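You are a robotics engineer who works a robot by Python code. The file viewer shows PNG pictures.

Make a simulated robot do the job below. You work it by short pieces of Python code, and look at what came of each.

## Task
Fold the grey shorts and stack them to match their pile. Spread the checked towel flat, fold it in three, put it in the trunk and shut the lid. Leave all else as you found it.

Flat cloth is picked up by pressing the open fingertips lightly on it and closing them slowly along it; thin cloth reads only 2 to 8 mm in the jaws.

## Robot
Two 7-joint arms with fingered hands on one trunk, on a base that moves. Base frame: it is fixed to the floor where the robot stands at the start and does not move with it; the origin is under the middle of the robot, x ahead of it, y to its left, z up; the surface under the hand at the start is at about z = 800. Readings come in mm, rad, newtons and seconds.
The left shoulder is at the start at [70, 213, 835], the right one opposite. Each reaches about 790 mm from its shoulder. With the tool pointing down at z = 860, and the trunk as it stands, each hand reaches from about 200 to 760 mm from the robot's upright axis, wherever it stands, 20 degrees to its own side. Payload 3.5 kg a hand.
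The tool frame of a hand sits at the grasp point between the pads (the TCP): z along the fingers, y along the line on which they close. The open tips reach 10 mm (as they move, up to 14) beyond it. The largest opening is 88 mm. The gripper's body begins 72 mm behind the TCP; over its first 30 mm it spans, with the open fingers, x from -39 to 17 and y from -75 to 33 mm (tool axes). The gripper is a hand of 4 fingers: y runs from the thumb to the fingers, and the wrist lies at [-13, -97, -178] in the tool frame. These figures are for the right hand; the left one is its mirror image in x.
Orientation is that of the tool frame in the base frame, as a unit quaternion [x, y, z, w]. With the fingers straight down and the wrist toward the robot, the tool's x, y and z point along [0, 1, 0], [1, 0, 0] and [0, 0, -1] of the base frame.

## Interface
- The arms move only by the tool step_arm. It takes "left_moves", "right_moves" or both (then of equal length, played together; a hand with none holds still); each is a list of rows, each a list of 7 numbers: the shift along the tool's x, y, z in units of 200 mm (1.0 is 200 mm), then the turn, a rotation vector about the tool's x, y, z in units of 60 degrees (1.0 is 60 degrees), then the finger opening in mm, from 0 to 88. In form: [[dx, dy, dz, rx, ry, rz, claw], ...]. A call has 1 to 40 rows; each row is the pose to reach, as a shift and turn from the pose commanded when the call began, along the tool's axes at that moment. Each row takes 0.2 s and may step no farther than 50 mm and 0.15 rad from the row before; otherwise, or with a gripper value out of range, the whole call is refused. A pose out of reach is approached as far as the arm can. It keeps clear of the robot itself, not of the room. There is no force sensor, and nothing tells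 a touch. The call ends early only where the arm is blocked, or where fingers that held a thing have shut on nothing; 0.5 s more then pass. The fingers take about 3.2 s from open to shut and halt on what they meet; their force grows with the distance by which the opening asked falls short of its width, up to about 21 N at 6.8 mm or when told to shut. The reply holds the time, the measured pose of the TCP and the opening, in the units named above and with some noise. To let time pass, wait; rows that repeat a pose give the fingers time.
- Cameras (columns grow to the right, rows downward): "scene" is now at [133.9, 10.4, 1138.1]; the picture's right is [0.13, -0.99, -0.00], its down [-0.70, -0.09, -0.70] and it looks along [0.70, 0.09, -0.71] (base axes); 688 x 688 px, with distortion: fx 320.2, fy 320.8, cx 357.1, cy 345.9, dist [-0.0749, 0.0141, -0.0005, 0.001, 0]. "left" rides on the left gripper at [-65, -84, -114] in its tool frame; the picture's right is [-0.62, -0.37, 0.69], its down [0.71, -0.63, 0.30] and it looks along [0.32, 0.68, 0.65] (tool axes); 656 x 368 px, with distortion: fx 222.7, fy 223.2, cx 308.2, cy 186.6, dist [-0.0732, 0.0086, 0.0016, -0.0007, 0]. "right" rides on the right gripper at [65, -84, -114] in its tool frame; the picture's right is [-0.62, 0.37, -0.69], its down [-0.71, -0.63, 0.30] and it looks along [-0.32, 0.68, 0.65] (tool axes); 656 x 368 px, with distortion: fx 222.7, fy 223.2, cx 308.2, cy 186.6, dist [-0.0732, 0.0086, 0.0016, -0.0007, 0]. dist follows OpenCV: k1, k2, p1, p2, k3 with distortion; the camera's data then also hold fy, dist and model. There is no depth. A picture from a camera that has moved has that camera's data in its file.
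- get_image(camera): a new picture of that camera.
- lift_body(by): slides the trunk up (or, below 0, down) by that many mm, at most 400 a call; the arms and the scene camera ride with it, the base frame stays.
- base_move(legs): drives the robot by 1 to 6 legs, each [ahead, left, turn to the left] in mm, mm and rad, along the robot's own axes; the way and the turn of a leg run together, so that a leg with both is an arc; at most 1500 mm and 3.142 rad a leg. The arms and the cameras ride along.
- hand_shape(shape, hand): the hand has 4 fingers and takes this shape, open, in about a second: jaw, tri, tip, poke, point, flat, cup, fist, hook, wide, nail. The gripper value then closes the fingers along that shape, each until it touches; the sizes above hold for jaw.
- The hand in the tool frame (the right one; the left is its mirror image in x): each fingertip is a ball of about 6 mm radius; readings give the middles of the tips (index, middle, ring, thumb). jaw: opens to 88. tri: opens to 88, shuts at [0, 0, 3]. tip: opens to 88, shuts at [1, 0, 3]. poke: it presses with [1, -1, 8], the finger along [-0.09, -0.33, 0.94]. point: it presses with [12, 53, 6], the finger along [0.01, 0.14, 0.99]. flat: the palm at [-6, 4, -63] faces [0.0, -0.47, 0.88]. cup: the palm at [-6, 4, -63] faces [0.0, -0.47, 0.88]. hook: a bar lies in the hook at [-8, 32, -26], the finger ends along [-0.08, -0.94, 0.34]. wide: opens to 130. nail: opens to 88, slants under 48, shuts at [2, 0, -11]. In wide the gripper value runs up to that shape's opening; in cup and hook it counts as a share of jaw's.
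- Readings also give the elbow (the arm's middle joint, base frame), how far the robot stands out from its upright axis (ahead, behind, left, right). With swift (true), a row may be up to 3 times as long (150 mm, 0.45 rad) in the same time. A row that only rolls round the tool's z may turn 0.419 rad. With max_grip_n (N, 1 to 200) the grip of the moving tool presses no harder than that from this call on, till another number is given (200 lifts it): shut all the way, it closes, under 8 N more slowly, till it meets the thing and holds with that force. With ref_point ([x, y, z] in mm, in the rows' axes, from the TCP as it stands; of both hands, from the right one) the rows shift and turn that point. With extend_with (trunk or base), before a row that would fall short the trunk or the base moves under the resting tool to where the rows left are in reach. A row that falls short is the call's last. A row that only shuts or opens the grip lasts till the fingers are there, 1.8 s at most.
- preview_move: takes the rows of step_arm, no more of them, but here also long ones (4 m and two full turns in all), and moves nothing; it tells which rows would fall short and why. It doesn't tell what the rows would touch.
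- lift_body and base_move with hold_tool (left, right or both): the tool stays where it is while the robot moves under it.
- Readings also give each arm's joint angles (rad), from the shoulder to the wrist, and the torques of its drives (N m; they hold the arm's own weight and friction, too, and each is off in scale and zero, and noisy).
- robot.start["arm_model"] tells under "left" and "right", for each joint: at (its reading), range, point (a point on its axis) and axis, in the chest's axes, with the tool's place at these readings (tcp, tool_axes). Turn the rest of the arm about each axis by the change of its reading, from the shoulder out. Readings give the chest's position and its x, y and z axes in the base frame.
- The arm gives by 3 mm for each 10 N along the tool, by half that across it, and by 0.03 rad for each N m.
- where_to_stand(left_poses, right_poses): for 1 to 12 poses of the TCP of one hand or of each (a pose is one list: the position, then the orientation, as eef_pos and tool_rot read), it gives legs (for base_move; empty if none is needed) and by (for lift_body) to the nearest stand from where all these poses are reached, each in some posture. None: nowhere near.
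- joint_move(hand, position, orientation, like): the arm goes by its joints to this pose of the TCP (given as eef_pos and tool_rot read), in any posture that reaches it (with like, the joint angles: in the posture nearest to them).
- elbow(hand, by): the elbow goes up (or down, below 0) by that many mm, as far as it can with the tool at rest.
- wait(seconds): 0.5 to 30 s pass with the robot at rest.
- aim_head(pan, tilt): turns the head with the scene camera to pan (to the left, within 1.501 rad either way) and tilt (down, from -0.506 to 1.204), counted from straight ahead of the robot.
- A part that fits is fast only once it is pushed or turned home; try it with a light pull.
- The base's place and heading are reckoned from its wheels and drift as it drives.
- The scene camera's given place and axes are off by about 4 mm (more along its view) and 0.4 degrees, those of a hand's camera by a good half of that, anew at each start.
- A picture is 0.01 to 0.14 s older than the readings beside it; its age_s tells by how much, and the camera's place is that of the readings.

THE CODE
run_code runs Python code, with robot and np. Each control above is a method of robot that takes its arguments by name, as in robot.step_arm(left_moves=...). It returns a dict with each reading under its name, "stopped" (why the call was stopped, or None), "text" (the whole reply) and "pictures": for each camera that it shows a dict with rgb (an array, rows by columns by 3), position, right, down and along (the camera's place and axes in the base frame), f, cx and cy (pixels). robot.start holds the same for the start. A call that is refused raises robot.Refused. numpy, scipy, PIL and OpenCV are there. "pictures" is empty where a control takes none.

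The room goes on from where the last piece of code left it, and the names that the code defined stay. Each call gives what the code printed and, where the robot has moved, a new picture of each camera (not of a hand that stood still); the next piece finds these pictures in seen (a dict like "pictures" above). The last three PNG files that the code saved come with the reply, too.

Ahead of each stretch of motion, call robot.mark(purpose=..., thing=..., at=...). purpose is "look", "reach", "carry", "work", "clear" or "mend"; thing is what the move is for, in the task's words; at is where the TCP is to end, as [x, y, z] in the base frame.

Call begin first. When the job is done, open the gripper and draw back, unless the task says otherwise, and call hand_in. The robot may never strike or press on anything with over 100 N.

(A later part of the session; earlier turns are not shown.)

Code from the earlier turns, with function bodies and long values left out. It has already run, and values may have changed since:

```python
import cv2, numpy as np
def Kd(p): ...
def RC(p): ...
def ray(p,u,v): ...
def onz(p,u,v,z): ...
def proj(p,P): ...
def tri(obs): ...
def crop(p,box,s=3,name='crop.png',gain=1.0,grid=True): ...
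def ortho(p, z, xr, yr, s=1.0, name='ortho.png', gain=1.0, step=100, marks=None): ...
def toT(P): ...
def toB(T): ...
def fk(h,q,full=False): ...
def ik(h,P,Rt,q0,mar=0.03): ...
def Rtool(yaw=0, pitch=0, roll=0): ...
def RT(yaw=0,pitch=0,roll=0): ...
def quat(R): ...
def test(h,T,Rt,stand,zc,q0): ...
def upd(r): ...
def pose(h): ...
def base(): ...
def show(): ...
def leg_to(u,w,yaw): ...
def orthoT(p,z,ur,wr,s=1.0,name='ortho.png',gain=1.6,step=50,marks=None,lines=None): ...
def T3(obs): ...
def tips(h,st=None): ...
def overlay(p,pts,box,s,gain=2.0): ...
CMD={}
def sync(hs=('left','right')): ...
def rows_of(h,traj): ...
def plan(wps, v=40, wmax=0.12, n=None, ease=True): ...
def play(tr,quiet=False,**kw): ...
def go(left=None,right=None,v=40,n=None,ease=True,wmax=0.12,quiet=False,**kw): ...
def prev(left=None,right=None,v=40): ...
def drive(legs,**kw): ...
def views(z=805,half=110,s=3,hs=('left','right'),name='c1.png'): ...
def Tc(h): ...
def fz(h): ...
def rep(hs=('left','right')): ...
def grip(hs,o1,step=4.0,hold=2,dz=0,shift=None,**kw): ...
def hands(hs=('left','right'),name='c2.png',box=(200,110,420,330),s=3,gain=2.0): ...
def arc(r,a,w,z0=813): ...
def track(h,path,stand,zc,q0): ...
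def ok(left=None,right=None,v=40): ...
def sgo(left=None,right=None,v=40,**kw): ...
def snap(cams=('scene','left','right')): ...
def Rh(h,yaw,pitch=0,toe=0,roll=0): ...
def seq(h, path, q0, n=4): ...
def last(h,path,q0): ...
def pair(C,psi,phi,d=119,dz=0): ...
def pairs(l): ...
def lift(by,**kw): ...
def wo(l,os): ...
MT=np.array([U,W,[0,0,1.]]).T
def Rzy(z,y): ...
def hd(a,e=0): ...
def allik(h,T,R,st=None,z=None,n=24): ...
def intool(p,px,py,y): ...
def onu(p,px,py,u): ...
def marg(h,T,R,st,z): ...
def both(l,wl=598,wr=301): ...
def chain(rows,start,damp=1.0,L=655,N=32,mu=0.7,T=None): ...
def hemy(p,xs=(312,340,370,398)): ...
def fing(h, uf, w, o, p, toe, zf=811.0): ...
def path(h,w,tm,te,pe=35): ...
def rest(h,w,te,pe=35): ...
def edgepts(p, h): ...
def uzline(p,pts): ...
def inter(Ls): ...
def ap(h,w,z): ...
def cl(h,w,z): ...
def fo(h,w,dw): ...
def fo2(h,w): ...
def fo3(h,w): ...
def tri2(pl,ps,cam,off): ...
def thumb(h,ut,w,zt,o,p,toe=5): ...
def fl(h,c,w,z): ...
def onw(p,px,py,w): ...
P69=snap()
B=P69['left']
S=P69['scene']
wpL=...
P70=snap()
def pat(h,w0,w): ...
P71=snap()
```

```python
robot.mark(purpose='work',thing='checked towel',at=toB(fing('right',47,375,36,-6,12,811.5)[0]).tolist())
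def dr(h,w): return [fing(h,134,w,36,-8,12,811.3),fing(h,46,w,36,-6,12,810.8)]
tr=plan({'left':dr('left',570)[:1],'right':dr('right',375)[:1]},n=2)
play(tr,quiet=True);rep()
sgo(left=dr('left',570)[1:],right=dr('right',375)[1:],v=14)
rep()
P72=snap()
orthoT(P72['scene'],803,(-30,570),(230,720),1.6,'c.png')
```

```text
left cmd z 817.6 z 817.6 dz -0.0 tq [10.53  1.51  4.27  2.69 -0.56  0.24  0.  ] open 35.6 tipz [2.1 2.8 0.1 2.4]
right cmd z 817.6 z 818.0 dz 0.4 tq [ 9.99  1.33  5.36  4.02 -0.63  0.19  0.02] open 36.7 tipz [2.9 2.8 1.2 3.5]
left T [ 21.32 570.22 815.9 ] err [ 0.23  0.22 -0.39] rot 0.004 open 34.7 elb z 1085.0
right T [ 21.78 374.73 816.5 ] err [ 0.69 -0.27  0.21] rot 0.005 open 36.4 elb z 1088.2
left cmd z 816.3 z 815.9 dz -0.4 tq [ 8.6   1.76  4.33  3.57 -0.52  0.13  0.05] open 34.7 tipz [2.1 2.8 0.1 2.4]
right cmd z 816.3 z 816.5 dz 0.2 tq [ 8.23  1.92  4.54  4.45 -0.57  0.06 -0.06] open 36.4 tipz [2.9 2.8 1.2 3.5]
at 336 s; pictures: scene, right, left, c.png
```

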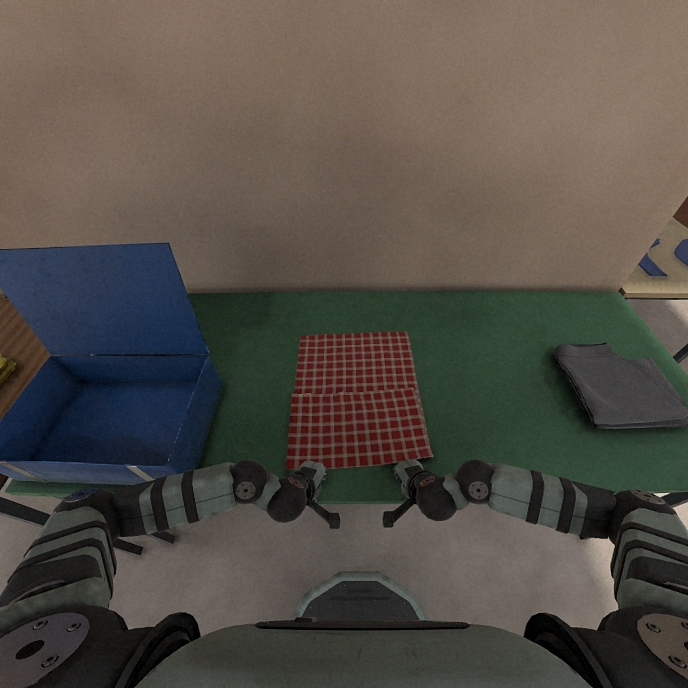

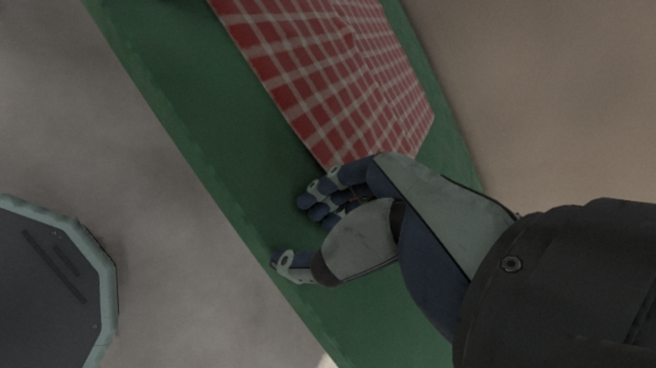

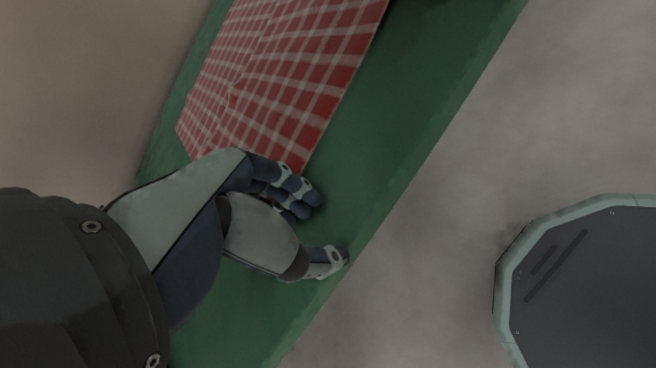

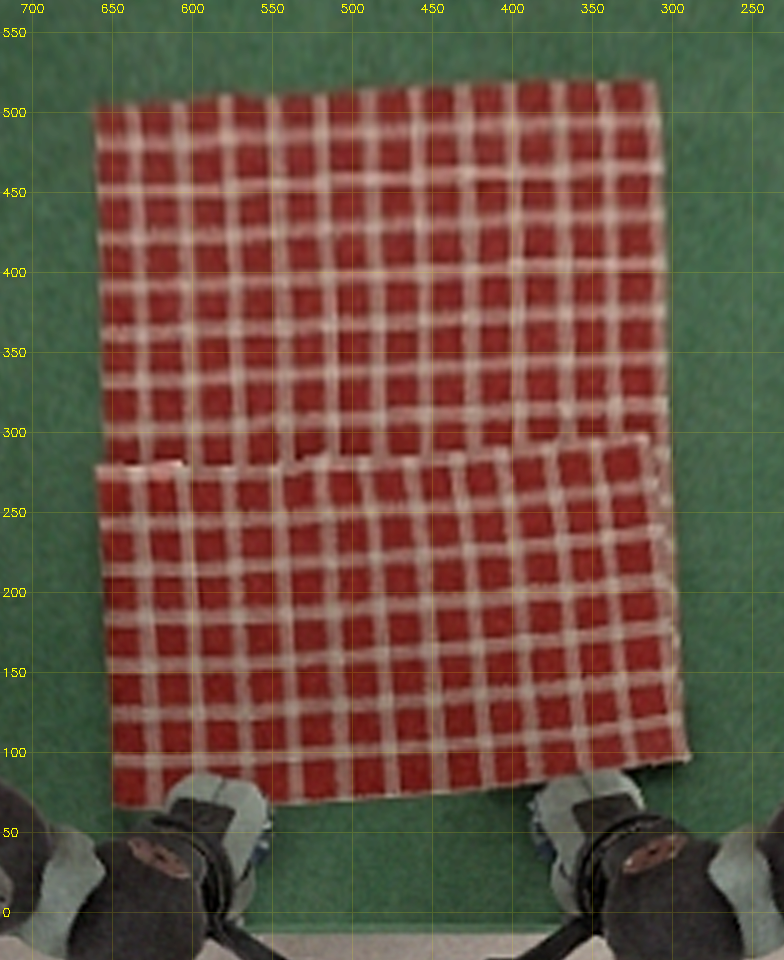

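```python
p=P72['scene']
FL=toT(onz(p,300.2,336.2,803))+[10,1.5,0];FR=toT(onz(p,408.5,331.8,803))+[10,1.5,0];print(FL,FR)
FL=np.array([514,662.5]);FR=np.array([530,310.5])
ang=np.degrees(np.arctan2(FR[0]-FL[0],FL[1]-FR[1]));ea=hd(ang)[:2];el_=hd(ang+90)[:2];print(ang)
def cpt(h,ahead,inward): return (FL+ea*ahead-el_*inward) if h=='left' else (FR+ea*ahead+el_*inward)
def tipat(h,which,uw,z,o,p,toe,yaw=None):
    R=Rh(h,ang if yaw is None else yaw,p,toe);s=1 if h=='right' else -1
    loc={'thumb':[0,-(6+o/2),2],'index':[5*s,6+o/2,3.2],'mid':[-9*s,6+o/2,3]}[which]
    return (np.array([uw[0],uw[1],z])-MT.T@R@np.array(loc),R,o)
tg={h:tipat(h,'thumb',cpt(h,-20,16),824+128,40,8,12) for h in('left','right')}
robot.mark(purpose='reach',thing='checked towel',at=toB(tg['right'][0]-[0,0,141]).tolist())
sgo(left=[([60,590,870],Rh('left',0,0,12),40),([150,615,930],Rh('left',0,4,12),40)],right=[([60,360,870],Rh('right',0,0,12),40),([150,335,930],Rh('right',0,4,12),40)],v=40)
drive([leg_to(-171,484,0)])
sgo(left=[tg['left']],right=[tg['right']],v=40)
lift(-128)
P73=snap();show()
for h in('left','right'):
    CMD[h][2]=40.;print(h,[toT(t).round(1) for t in tips(h)])
crop(P73['left'],(230,60,530,330),3,'a.png',gain=2.2);crop(P73['right'],(100,60,400,330),3,'b.png',gain=2.2)
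orthoT(P73['scene'],803,(30,600),(230,720),1.6,'c.png')
```

```text
[509.35 661.54 803.  ] [527.68 305.83 803.  ]
2.602562202499806
left T [151.05 615.2  929.1 ] err [ 1.05  0.2  -0.9 ] rot 0.005 open 38.6 elb z 1140.1
right T [150.97 335.26 929.6 ] err [ 0.97  0.26 -0.4 ] rot 0.006 open 39.2 elb z 1138.8
t 340.4 base T [-176.68  491.41] yaw 0.1 chest z 1268.6
  left [322.54 627.5  929.4 ] open 38.6 elbow [  80.82  894.69 1140.1 ] q [ 0.91  0.8   2.    1.97  0.96  0.89 -1.15]
  right [323.77 347.54 929.6 ] open 39.2 elbow [  78.66   79.46 1139.1 ] q [ 0.9   0.81  2.02  1.97  0.94  0.89 -1.18]
left T [520.13 641.47 958.  ] err [0.26 0.02 0.4 ] rot 0.004 open 38.6 elb z 1172.0
right T [534.26 331.98 958.3 ] err [ 0.32 -0.02  0.7 ] rot 0.005 open 39.2 elb z 1180.1
t 344.3 base T [-176.68  491.41] yaw -0.0 chest z 1140.3
  left [520.19 641.6  830.6 ] open 38.6 elbow [ 155.24  808.97 1045.1 ] q [ 1.18  0.46  1.98  1.07  0.7   0.55 -1.63]
  right [534.09 332.13 830.1 ] open 39.2 elbow [ 163.22  179.22 1051.  ] q [ 1.2   0.42  1.98  0.93  0.7   0.42 -1.76]
left [array([544.2, 631.4, 831.1]), array([546.9, 647.6, 831.3]), array([549.7, 660.4, 833.8]), array([495.1, 645.9, 824.2])]
right [array([557.2, 343.2, 830.8]), array([561.2, 328.6, 830.5]), array([564.3, 316.3, 832.8]), array([509.5, 325.4, 823.9])]
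at 344 s; pictures: scene, right, left, a.png, b.png, c.png
```

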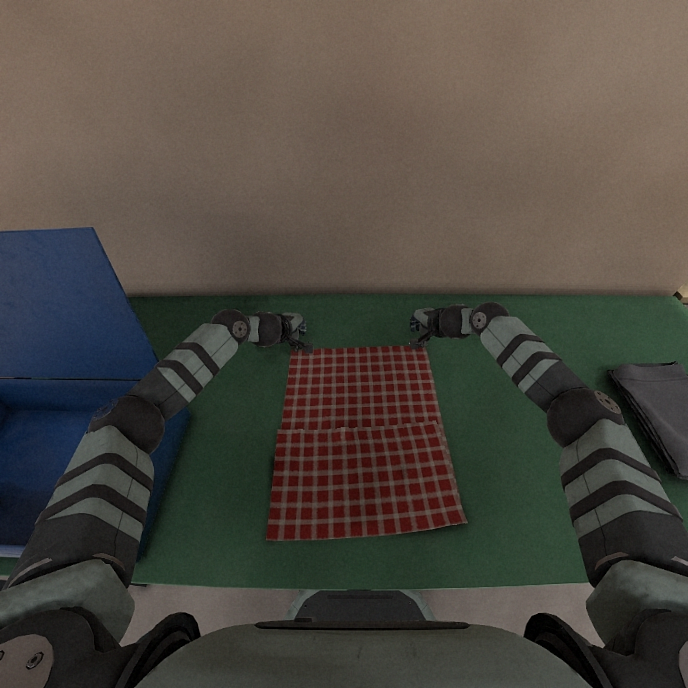

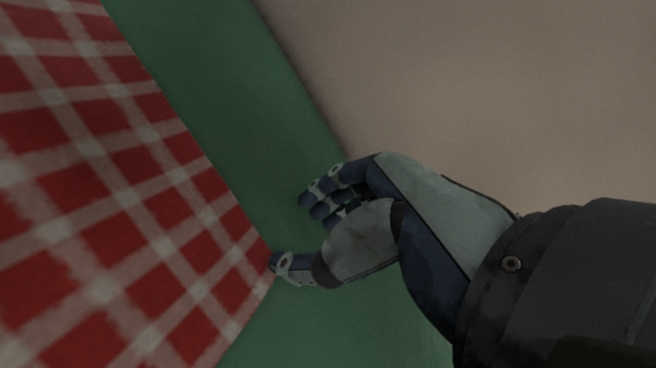

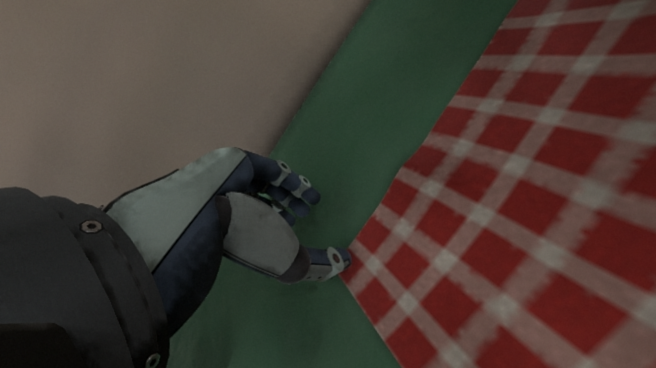

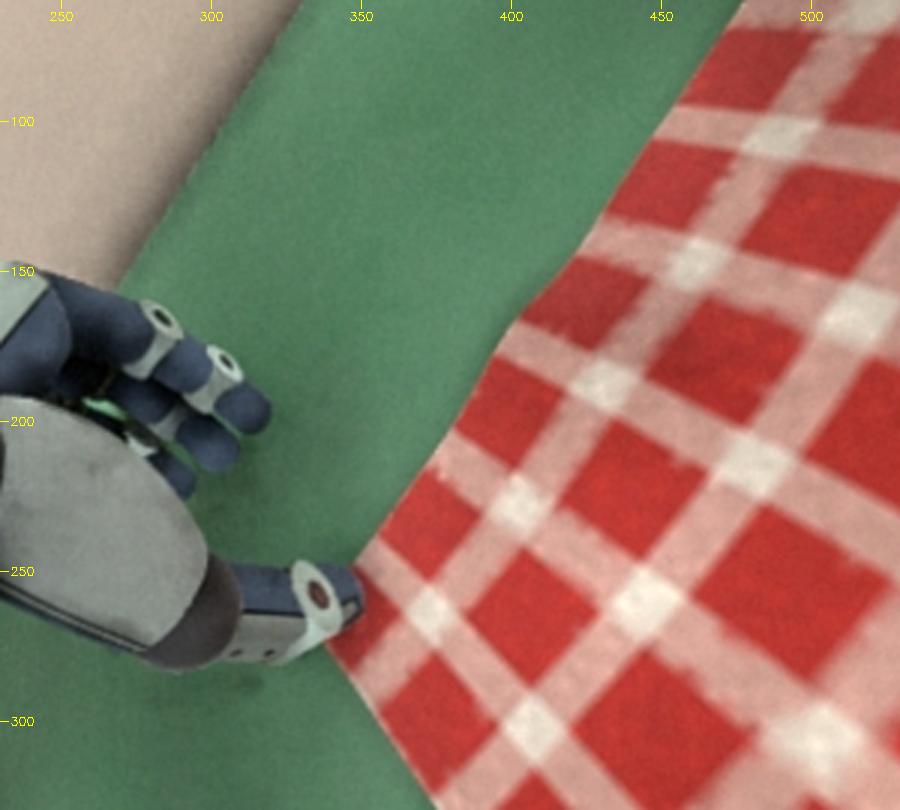

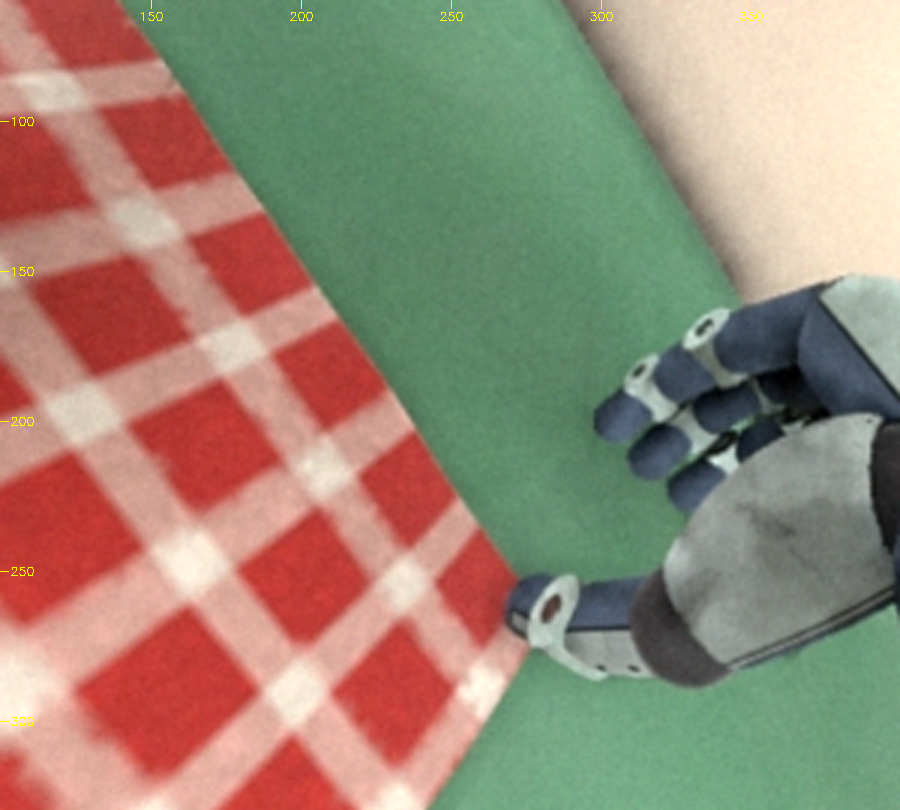

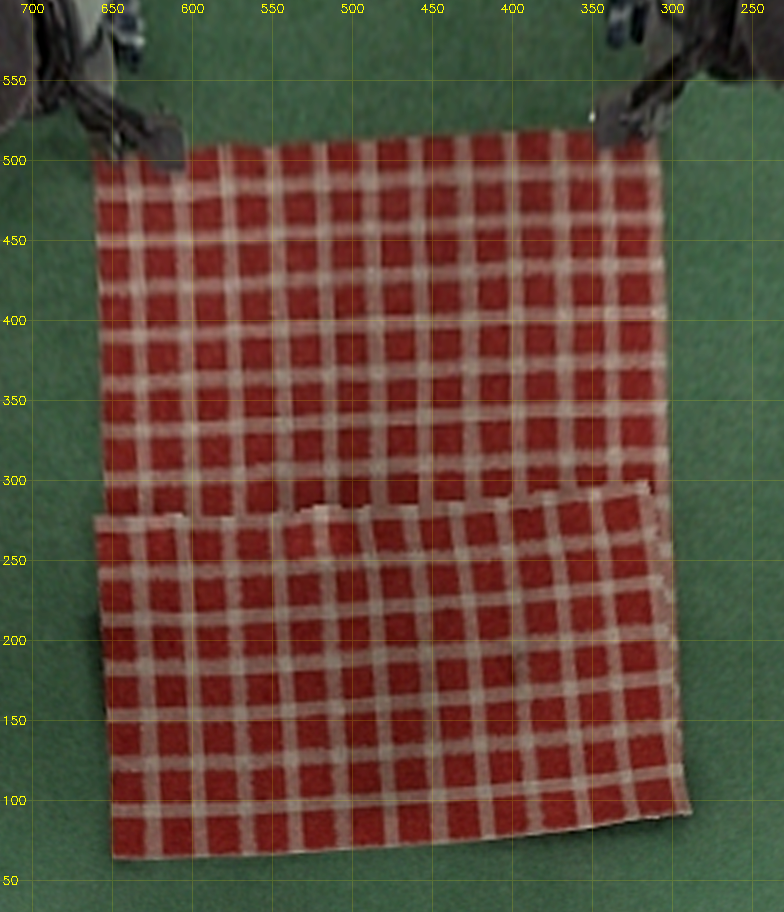

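```python
zt=803.5
Lh=np.array([toT(onz(P73['left'],*q,zt)) for q in[(350,246),(378,207),(398,170),(426,137),(450,99),(474,63)]]);Ls=np.array([toT(onz(P73['left'],*q,zt)) for q in[(340,275),(352,294),(373,326)]])
Rh_=np.array([toT(onz(P73['right'],*q,zt)) for q in[(270,251),(255,230),(233,195),(208,160),(184,122),(157,86)]]);Rs=np.array([toT(onz(P73['right'],*q,zt)) for q in[(275,277),(264,296),(243,328)]])
print(Lh.round(1),Ls.round(1),Rh_.round(1),Rs.round(1),sep='\n')
```

```text
[[513.1 642.1 803.5]
 [515.4 607.2 803.5]
 [521.6 578.  803.5]
 [519.7 549.  803.5]
 [522.9 518.5 803.5]
 [524.7 489.2 803.5]]
[[503.8 661.7 803.5]
 [487.2 661.6 803.5]
 [463.8 661.  803.5]]
[[526.9 325.6 803.5]
 [526.5 344.6 803.5]
 [527.8 373.9 803.5]
 [526.7 403.3 803.5]
 [527.4 433.8 803.5]
 [524.7 463.  803.5]]
[[517.4 309.9 803.5]
 [501.9 307.9 803.5]
 [479.1 306.5 803.5]]
at 344 s; pictures: none, as the robot has not moved
```

```python
FL=np.array([512,662.]);FR=np.array([527,310.5])
robot.mark(purpose='work',thing='checked towel',at=toB(tipat('right','thumb',cpt('right',-15,26),809,40,8,12)[0]).tolist())
sgo(**{h:[tipat(h,'thumb',cpt(h,-15,14),815,40,8,12),tipat(h,'thumb',cpt(h,-15,14),809,40,8,12)] for h in('left','right')},v=6)
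rep()
sgo(**{h:[tipat(h,'thumb',cpt(h,-15,26),809,40,8,12)] for h in('left','right')},v=4)
rep()
P74=snap()
crop(P74['left'],(230,30,530,330),3,'a.png',gain=2.2);crop(P74['right'],(100,30,400,330),3,'b.png',gain=2.2)
orthoT(P74['scene'],803,(300,600),(230,720),2,'c.png')
```

```text
left T [522.67 642.68 818.1 ] err [-0.11 -0.49  3.5 ] rot 0.005 open 38.9 elb z 1042.0
right T [536.14 331.   817.7 ] err [0.12 0.77 3.1 ] rot 0.005 open 39.5 elb z 1046.8
left cmd z 814.6 z 818.1 dz 3.5 tq [13.11  0.33  3.25  1.05 -0.25  0.05 -0.02] open 38.9 tipz [3.1 2.9 0.5 4. ]
right cmd z 814.6 z 817.7 dz 3.1 tq [12.66 -0.32  3.41  2.24 -0.47 -0.08  0.05] open 39.5 tipz [2.8 3.2 0.9 1.7]
left T [523.44 632.24 818.3 ] err [0.12 1.05 3.7 ] rot 0.005 open 40.0 elb z 1042.9
right T [535.93 342.2  817.9 ] err [ 0.45 -0.01  3.3 ] rot 0.004 open 39.2 elb z 1047.0
left cmd z 814.6 z 818.3 dz 3.7 tq [12.56 -0.73  2.79  1.48 -0.15 -0.09  0.14] open 40.0 tipz [3.1 2.9 0.5 2.7]
right cmd z 814.6 z 817.9 dz 3.3 tq [12.51 -0.34  3.38  2.87 -0.46 -0.07  0.04] open 39.2 tipz [2.8 3.2 0.9 3. ]
at 347 s; pictures: scene, right, left, a.png, b.png, c.png
```

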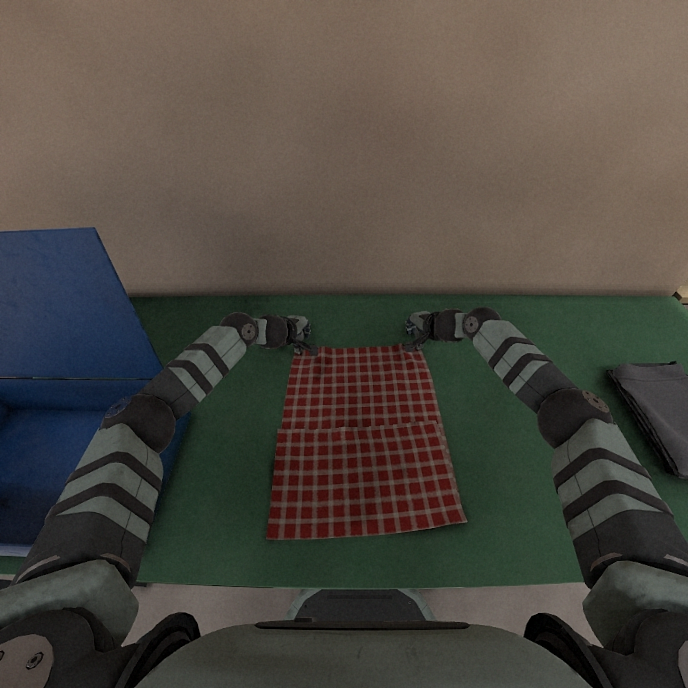

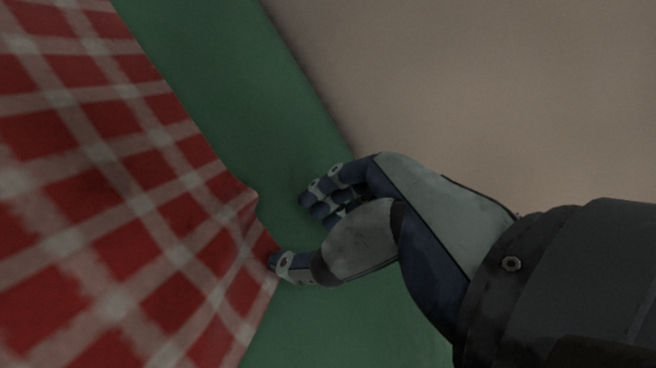

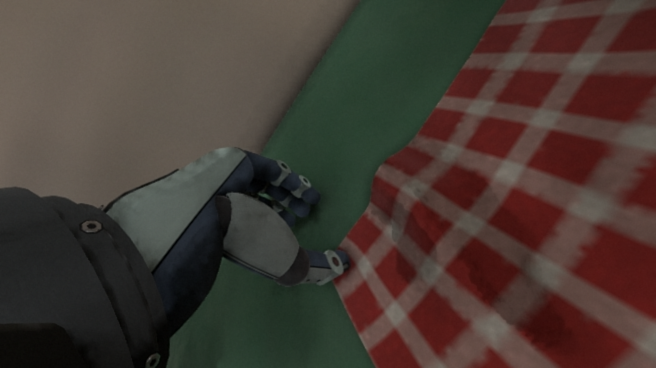

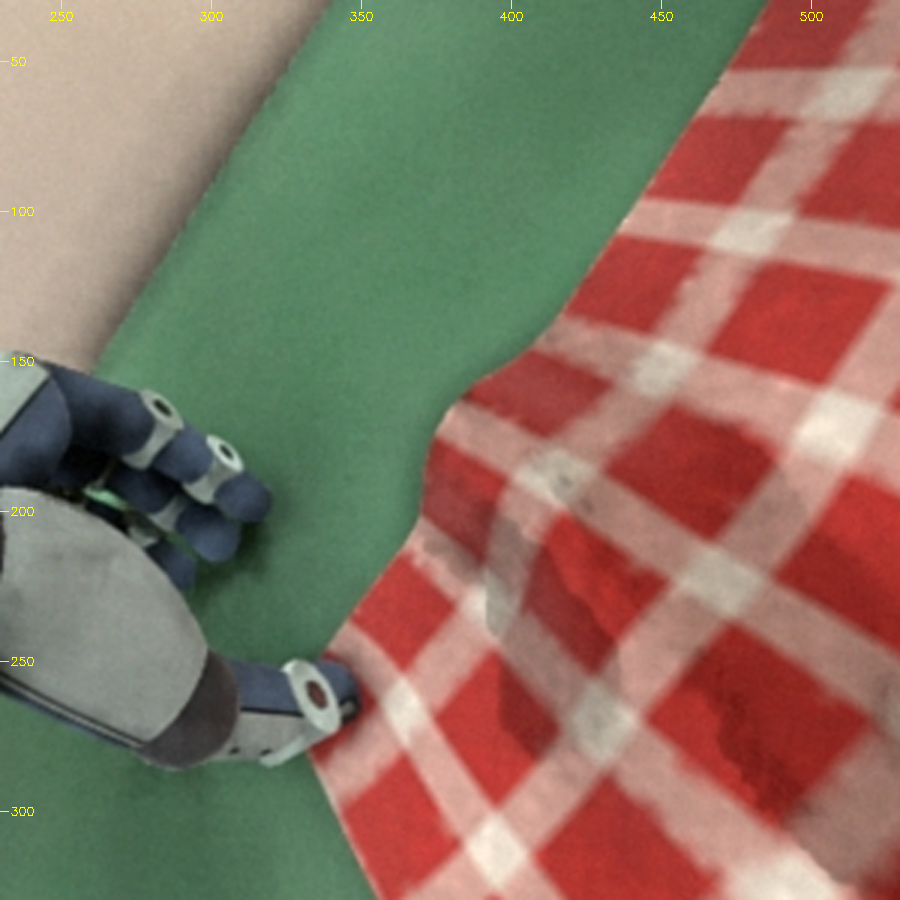

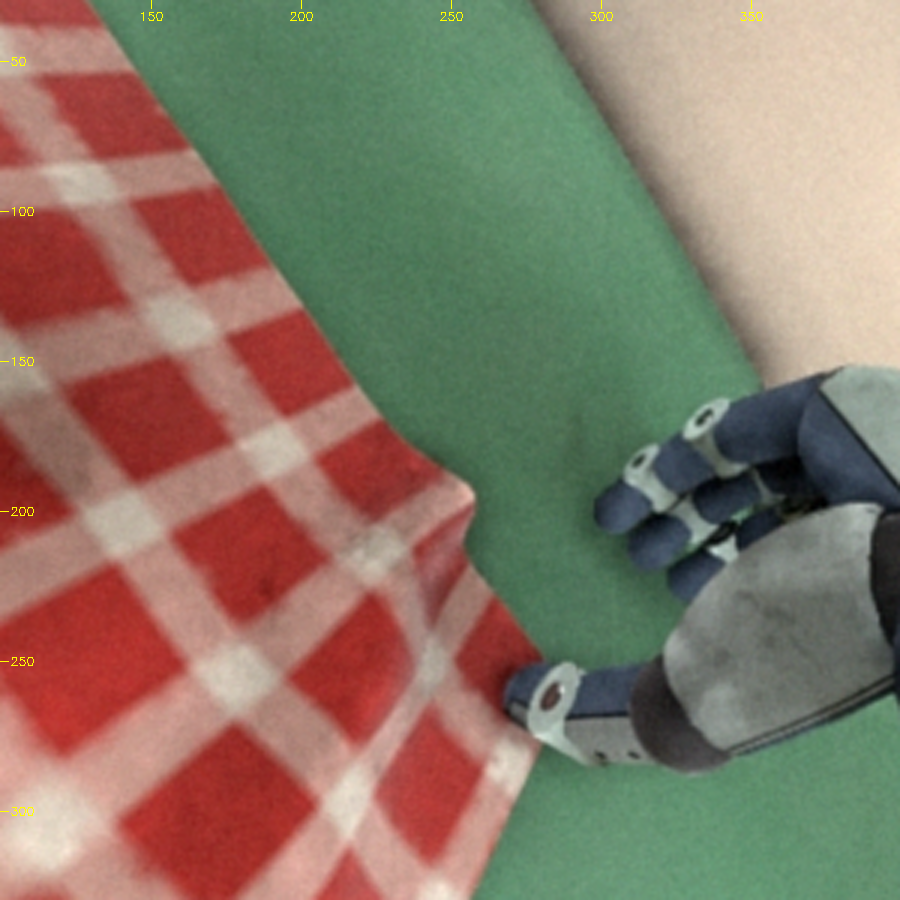

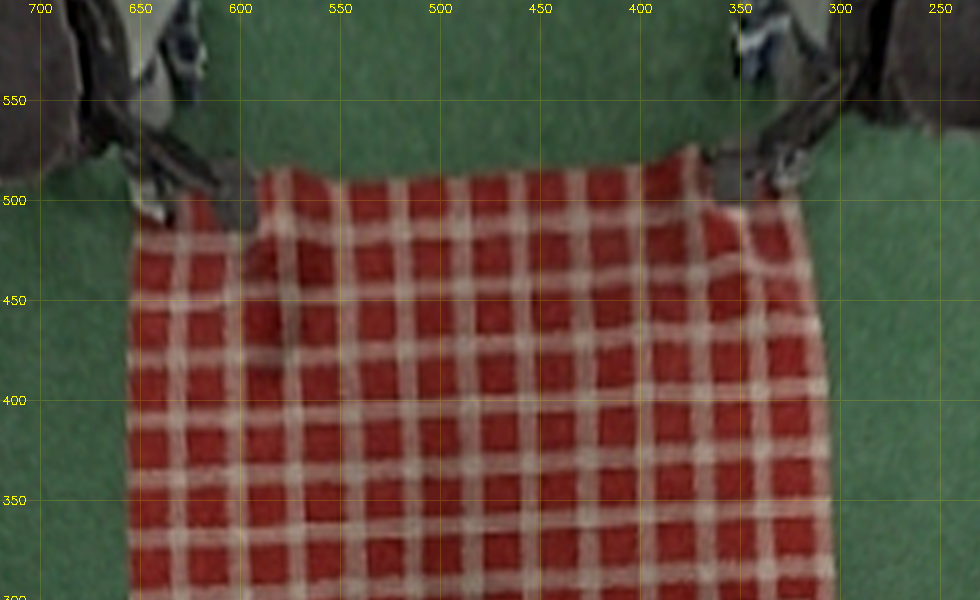

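```python
for u in(513,516,519): print('L',u,[onu(P74['left'],*q,u).round(1) for q in[(352,231),(370,203),(373,178),(381,164),(408,145),(420,130),(440,98)]])
for u in(524,527,530): print('R',u,[onu(P74['right'],*q,u).round(1) for q in[(270,235),(256,215),(257,195),(235,178),(222,162),(193,120)]])
for h in('left','right'): print(h,[toT(t).round(1) for t in tips(h)])
crop(P74['left'],(340,120,440,240),7,'a.png',gain=2.2);crop(P74['right'],(200,140,300,260),7,'b.png',gain=2.2)
```

```text
L 513 [array([513. , 620.1, 803.6]), array([513. , 597.5, 806.8]), array([513. , 583.4, 818.7]), array([513. , 574. , 820.5]), array([513. , 555. , 811.8]), array([513. , 543.7, 811.3]), array([513. , 522.8, 814.1])]
L 516 [array([516. , 621.2, 800. ]), array([516. , 597.9, 803.3]), array([516. , 583.4, 815.6]), array([516. , 573.7, 817.4]), array([516. , 554.1, 808.4]), array([516. , 542.5, 807.9]), array([516. , 520.9, 810.8])]
L 519 [array([519. , 622.3, 796.4]), array([519. , 598.3, 799.8]), array([519. , 583.4, 812.4]), array([519. , 573.4, 814.3]), array([519. , 553.2, 805. ]), array([519. , 541.2, 804.5]), array([519. , 519. , 807.4])]
R 524 [array([524. , 348.5, 806.1]), array([524. , 364.7, 805.9]), array([524. , 375.5, 817. ]), array([524. , 392. , 809.1]), array([524. , 405. , 807.3]), array([524. , 436.9, 806.4])]
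R 527 [array([527. , 347.6, 802.7]), array([527. , 364.3, 802.5]), array([527. , 375.4, 813.9]), array([527. , 392.4, 805.8]), array([527. , 405.8, 803.9]), array([527. , 438.7, 803. ])]
R 530 [array([530. , 346.6, 799.3]), array([530. , 363.9, 799. ]), array([530. , 375.3, 810.8]), array([530. , 392.8, 802.4]), array([530. , 406.6, 800.6]), array([530. , 440.5, 799.6])]
left [array([547.5, 622.1, 818.7]), array([550.1, 638.2, 818.8]), array([553. , 651.1, 821.3]), array([497. , 637.6, 811.9])]
right [array([559. , 353.3, 818.7]), array([563.1, 338.8, 818.3]), array([566.2, 326.4, 820.5]), array([512. , 336.2, 811.3])]
at 347 s; pictures: a.png, b.png
```

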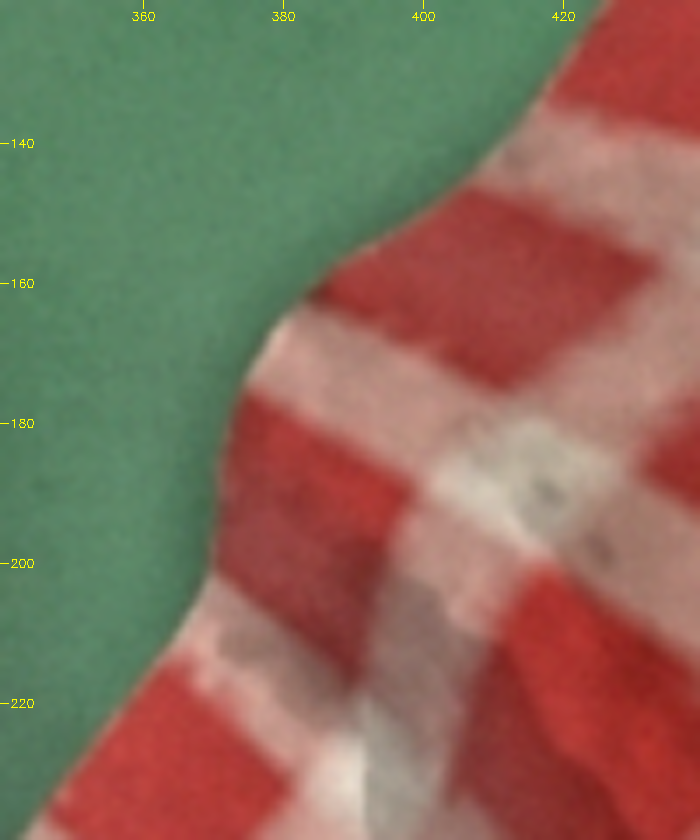

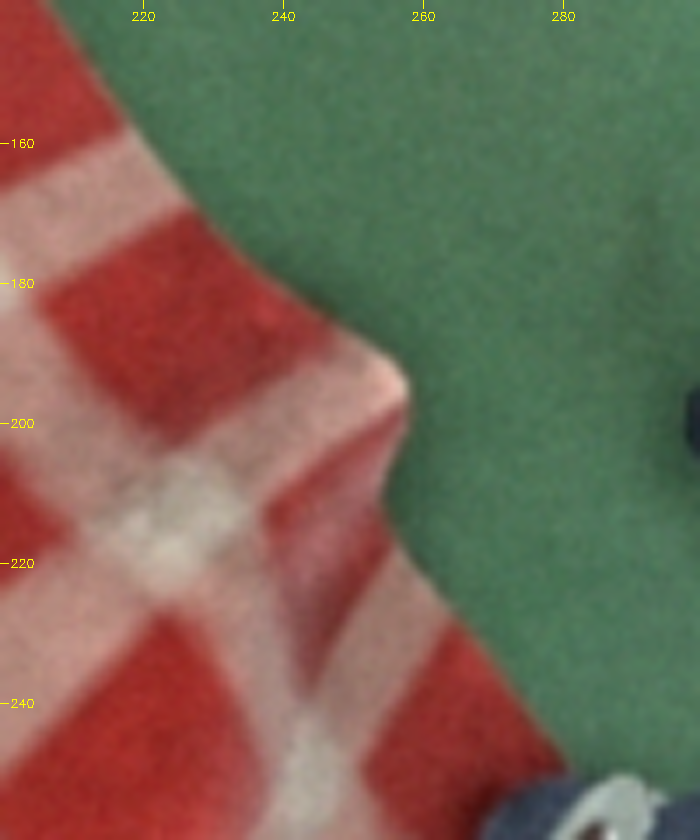

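```python
robot.mark(purpose='reach',thing='checked towel',at=toB(tipat('right','index',(539,379),812.5,40,-10,22)[0]).tolist())
AP={'left':np.array([515.5,575.]),'right':np.array([526.5,380.])}
def en(h): return [tipat(h,'thumb',cpt(h,-15,32),809.5,40,8,12),tipat(h,'thumb',cpt(h,-15,32),822,40,4,13),tipat(h,'index',AP[h]+ea*20,822,40,-8,20),tipat(h,'index',AP[h]+ea*13,813,40,-10,22)]
sgo(left=en('left'),right=en('right'),v=6,wmax=0.08)
rep()
P75=snap()
for h in('left','right'): print(h,[toT(t).round(1) for t in tips(h)])
crop(P75['left'],(250,130,450,330),4.5,'a.png',gain=2.2);crop(P75['right'],(180,130,380,330),4.5,'b.png',gain=2.2)
orthoT(P75['scene'],803,(300,600),(230,720),2,'c.png')
```

```text
left T [509.   588.63 819.9 ] err [ 2.48  0.01 -0.77] rot 0.006 open 38.9 elb z 1094.0
right T [518.56 365.35 821.3 ] err [-0.24 -0.27  0.63] rot 0.003 open 39.8 elb z 1133.9
left cmd z 820.7 z 819.9 dz -0.8 tq [17.91 -0.46  1.25  4.35 -0.55 -0.11 -0.03] open 38.9 tipz [3.1 2.9 0.5 3. ]
right cmd z 820.7 z 821.3 dz 0.6 tq [16.99 -0.75  1.15 -4.46 -0.49  0.28  0.03] open 39.8 tipz [2.8 3.2 0.9 1.4]
left [array([529.9, 574.9, 812.4]), array([535.3, 590.4, 812.7]), array([541. , 602.3, 814.9]), array([484.9, 597.2, 821.4])]
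right [array([538.5, 379.9, 814.3]), array([544.9, 366.2, 813.8]), array([550.7, 354.9, 816.1]), array([494.1, 354. , 824.5])]
at 352 s; pictures: scene, right, left, a.png, b.png, c.png
```

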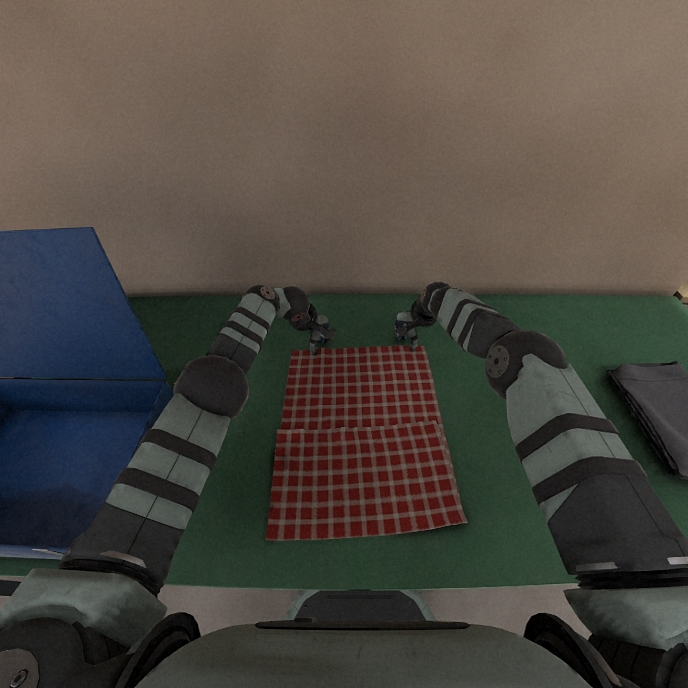

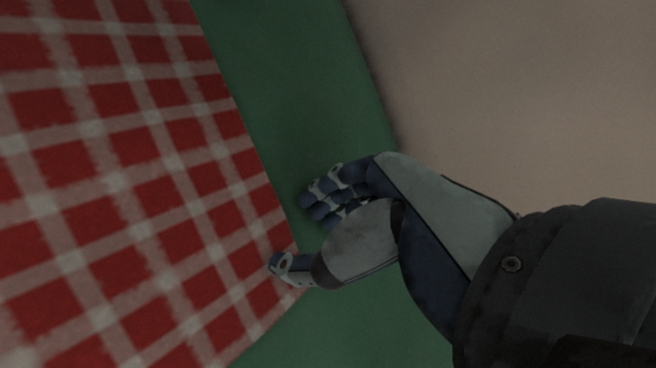

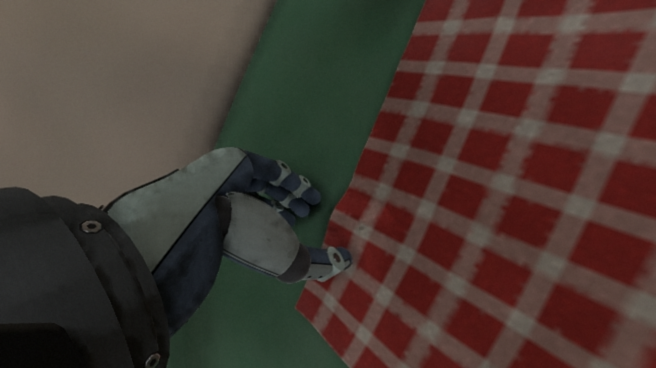

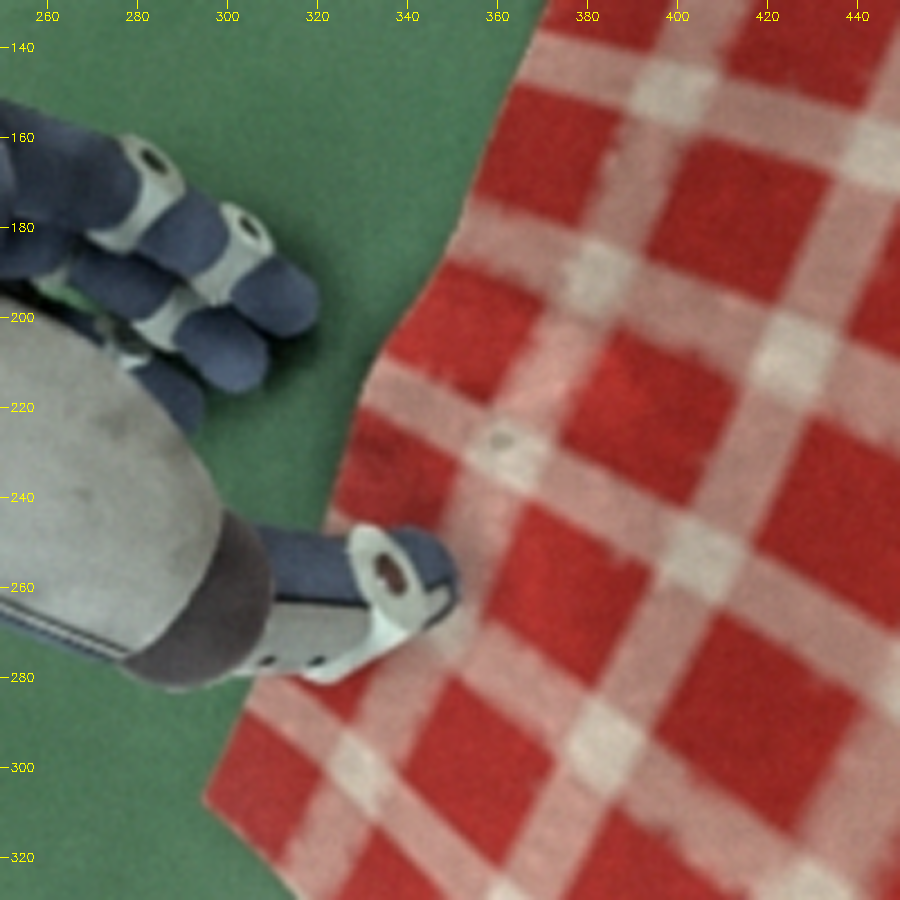

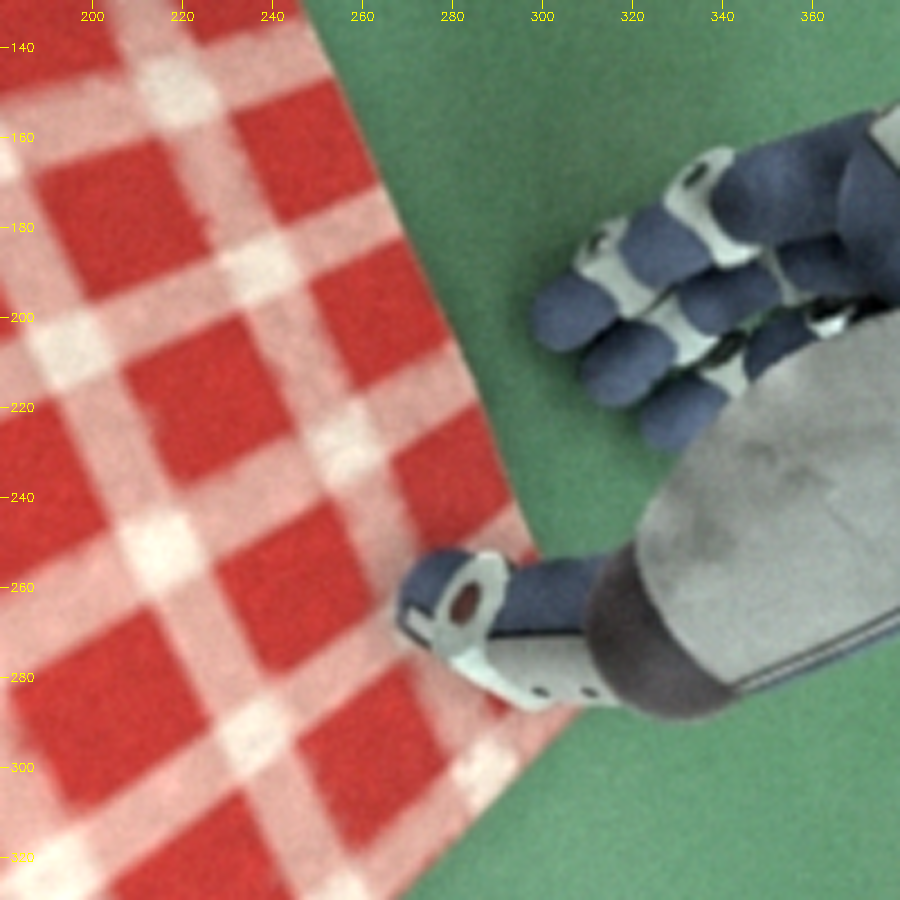

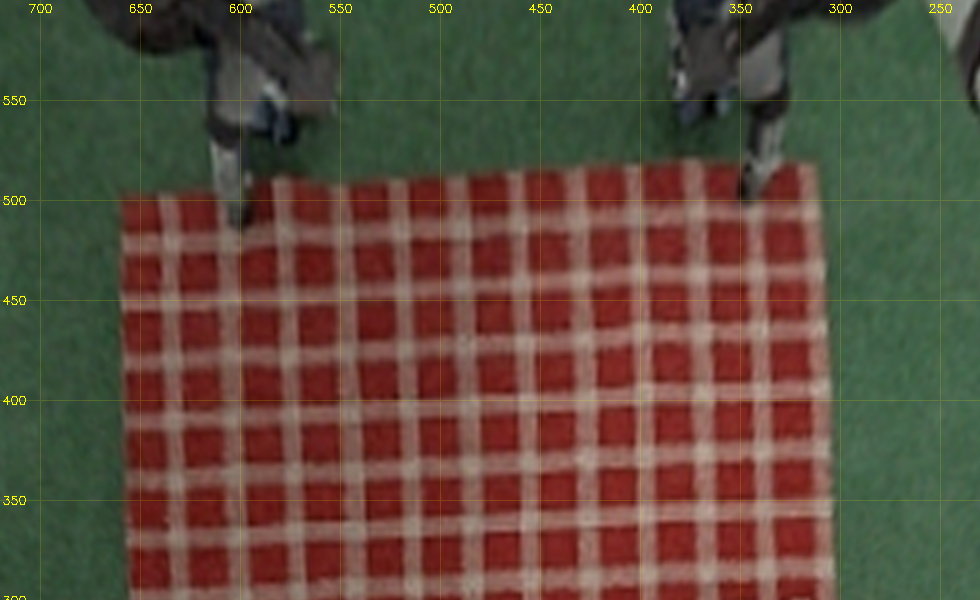

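```python
for u in(513,515,517): print('L',u,[onu(P75['left'],*q,u).round(1) for q in[(296,307),(305,285),(322,245),(331,216),(335,207),(350,187),(355,173),(366,142)]])
print([toT(onz(P75['left'],*q,803.5)).round(1) for q in[(296,307),(305,285),(322,245),(331,216),(335,207),(350,187),(355,173),(366,142)]])
print([toT(onz(P75['right'],*q,803.5)).round(1) for q in[(299,253),(286,220),(281,205),(265,172),(253,145)]])
show()
```

```text
L 513 [array([513. , 666.3, 792.7]), array([513. , 642.8, 796.3]), array([513. , 604.5, 801. ]), array([513. , 579.7, 808.2]), array([513. , 572.3, 808.7]), array([513. , 554.8, 802.2]), array([513. , 544. , 804.6]), array([513. , 521.3, 809.7])]
L 515 [array([515. , 669.1, 789.1]), array([515. , 645.1, 792.7]), array([515. , 605.8, 797.5]), array([515. , 580.4, 804.9]), array([515. , 572.9, 805.4]), array([515. , 555. , 798.7]), array([515. , 543.9, 801.2]), array([515. , 520.7, 806.4])]
L 517 [array([517. , 672. , 785.4]), array([517. , 647.4, 789.1]), array([517. , 607.2, 794. ]), array([517. , 581.2, 801.5]), array([517. , 573.5, 802.1]), array([517. , 555.2, 795.3]), array([517. , 543.8, 797.8]), array([517. , 520.1, 803.1])]
[array([507.1, 657.9, 803.5]), array([509. , 638.2, 803.5]), array([511.6, 603.5, 803.5]), array([515.8, 580.8, 803.5]), array([516.2, 573.3, 803.5]), array([512.2, 554.7, 803.5]), array([513.7, 544. , 803.5]), array([516.8, 520.1, 803.5])]
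[array([524.6, 342.6, 803.5]), array([524.9, 370. , 803.5]), array([525.8, 382. , 803.5]), array([523.5, 409.4, 803.5]), array([522.5, 431.2, 803.5])]
t 352.5 base T [-176.68  491.41] yaw -0.0 chest z 1139.8
  left [509.   588.63 819.9 ] open 38.9 elbow [ 188.89  679.4  1094.  ] q [ 1.33 -0.01  2.49  0.18  0.83  0.68 -2.34]
  right [518.56 365.35 821.3 ] open 39.8 elbow [ 192.97  286.66 1133.9 ] q [ 1.64 -0.01  0.35  0.6   0.16 -0.6  -0.6 ]
at 352 s; pictures: none, as the robot has not moved
```

```python
wq=577
sgo(left=[tipat('left','index',(u,wq),z,40,pp,22) for u,z,pp in[(522,811.2,-10),(514,811.2,-10),(508,815.5,-10),(502,820.5,-10),(495,823,-10)]],v=3.5)
rep(('left',))
P76=snap()
print([toT(t).round(1) for t in tips('left')])
crop(P76['left'],(250,130,450,330),4.5,'a.png',gain=2.2)
orthoT(P76['scene'],803,(300,600),(230,720),2,'c.png')
```

```text
left T [471.99 590.09 830.4 ] err [-1.04  0.06 -0.27] rot 0.008 open 38.9 elb z 1087.0
left cmd z 830.7 z 830.4 dz -0.3 tq [16.77  0.49  4.17  1.66 -0.68  0.2   0.09] open 38.9 tipz [3.1 2.9 0.5 3. ]
[array([493. , 576.4, 823. ]), array([498.4, 591.9, 823.2]), array([504. , 603.8, 825.5]), array([447.8, 598.7, 831.9])]
at 356 s; pictures: scene, left, a.png, c.png
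```

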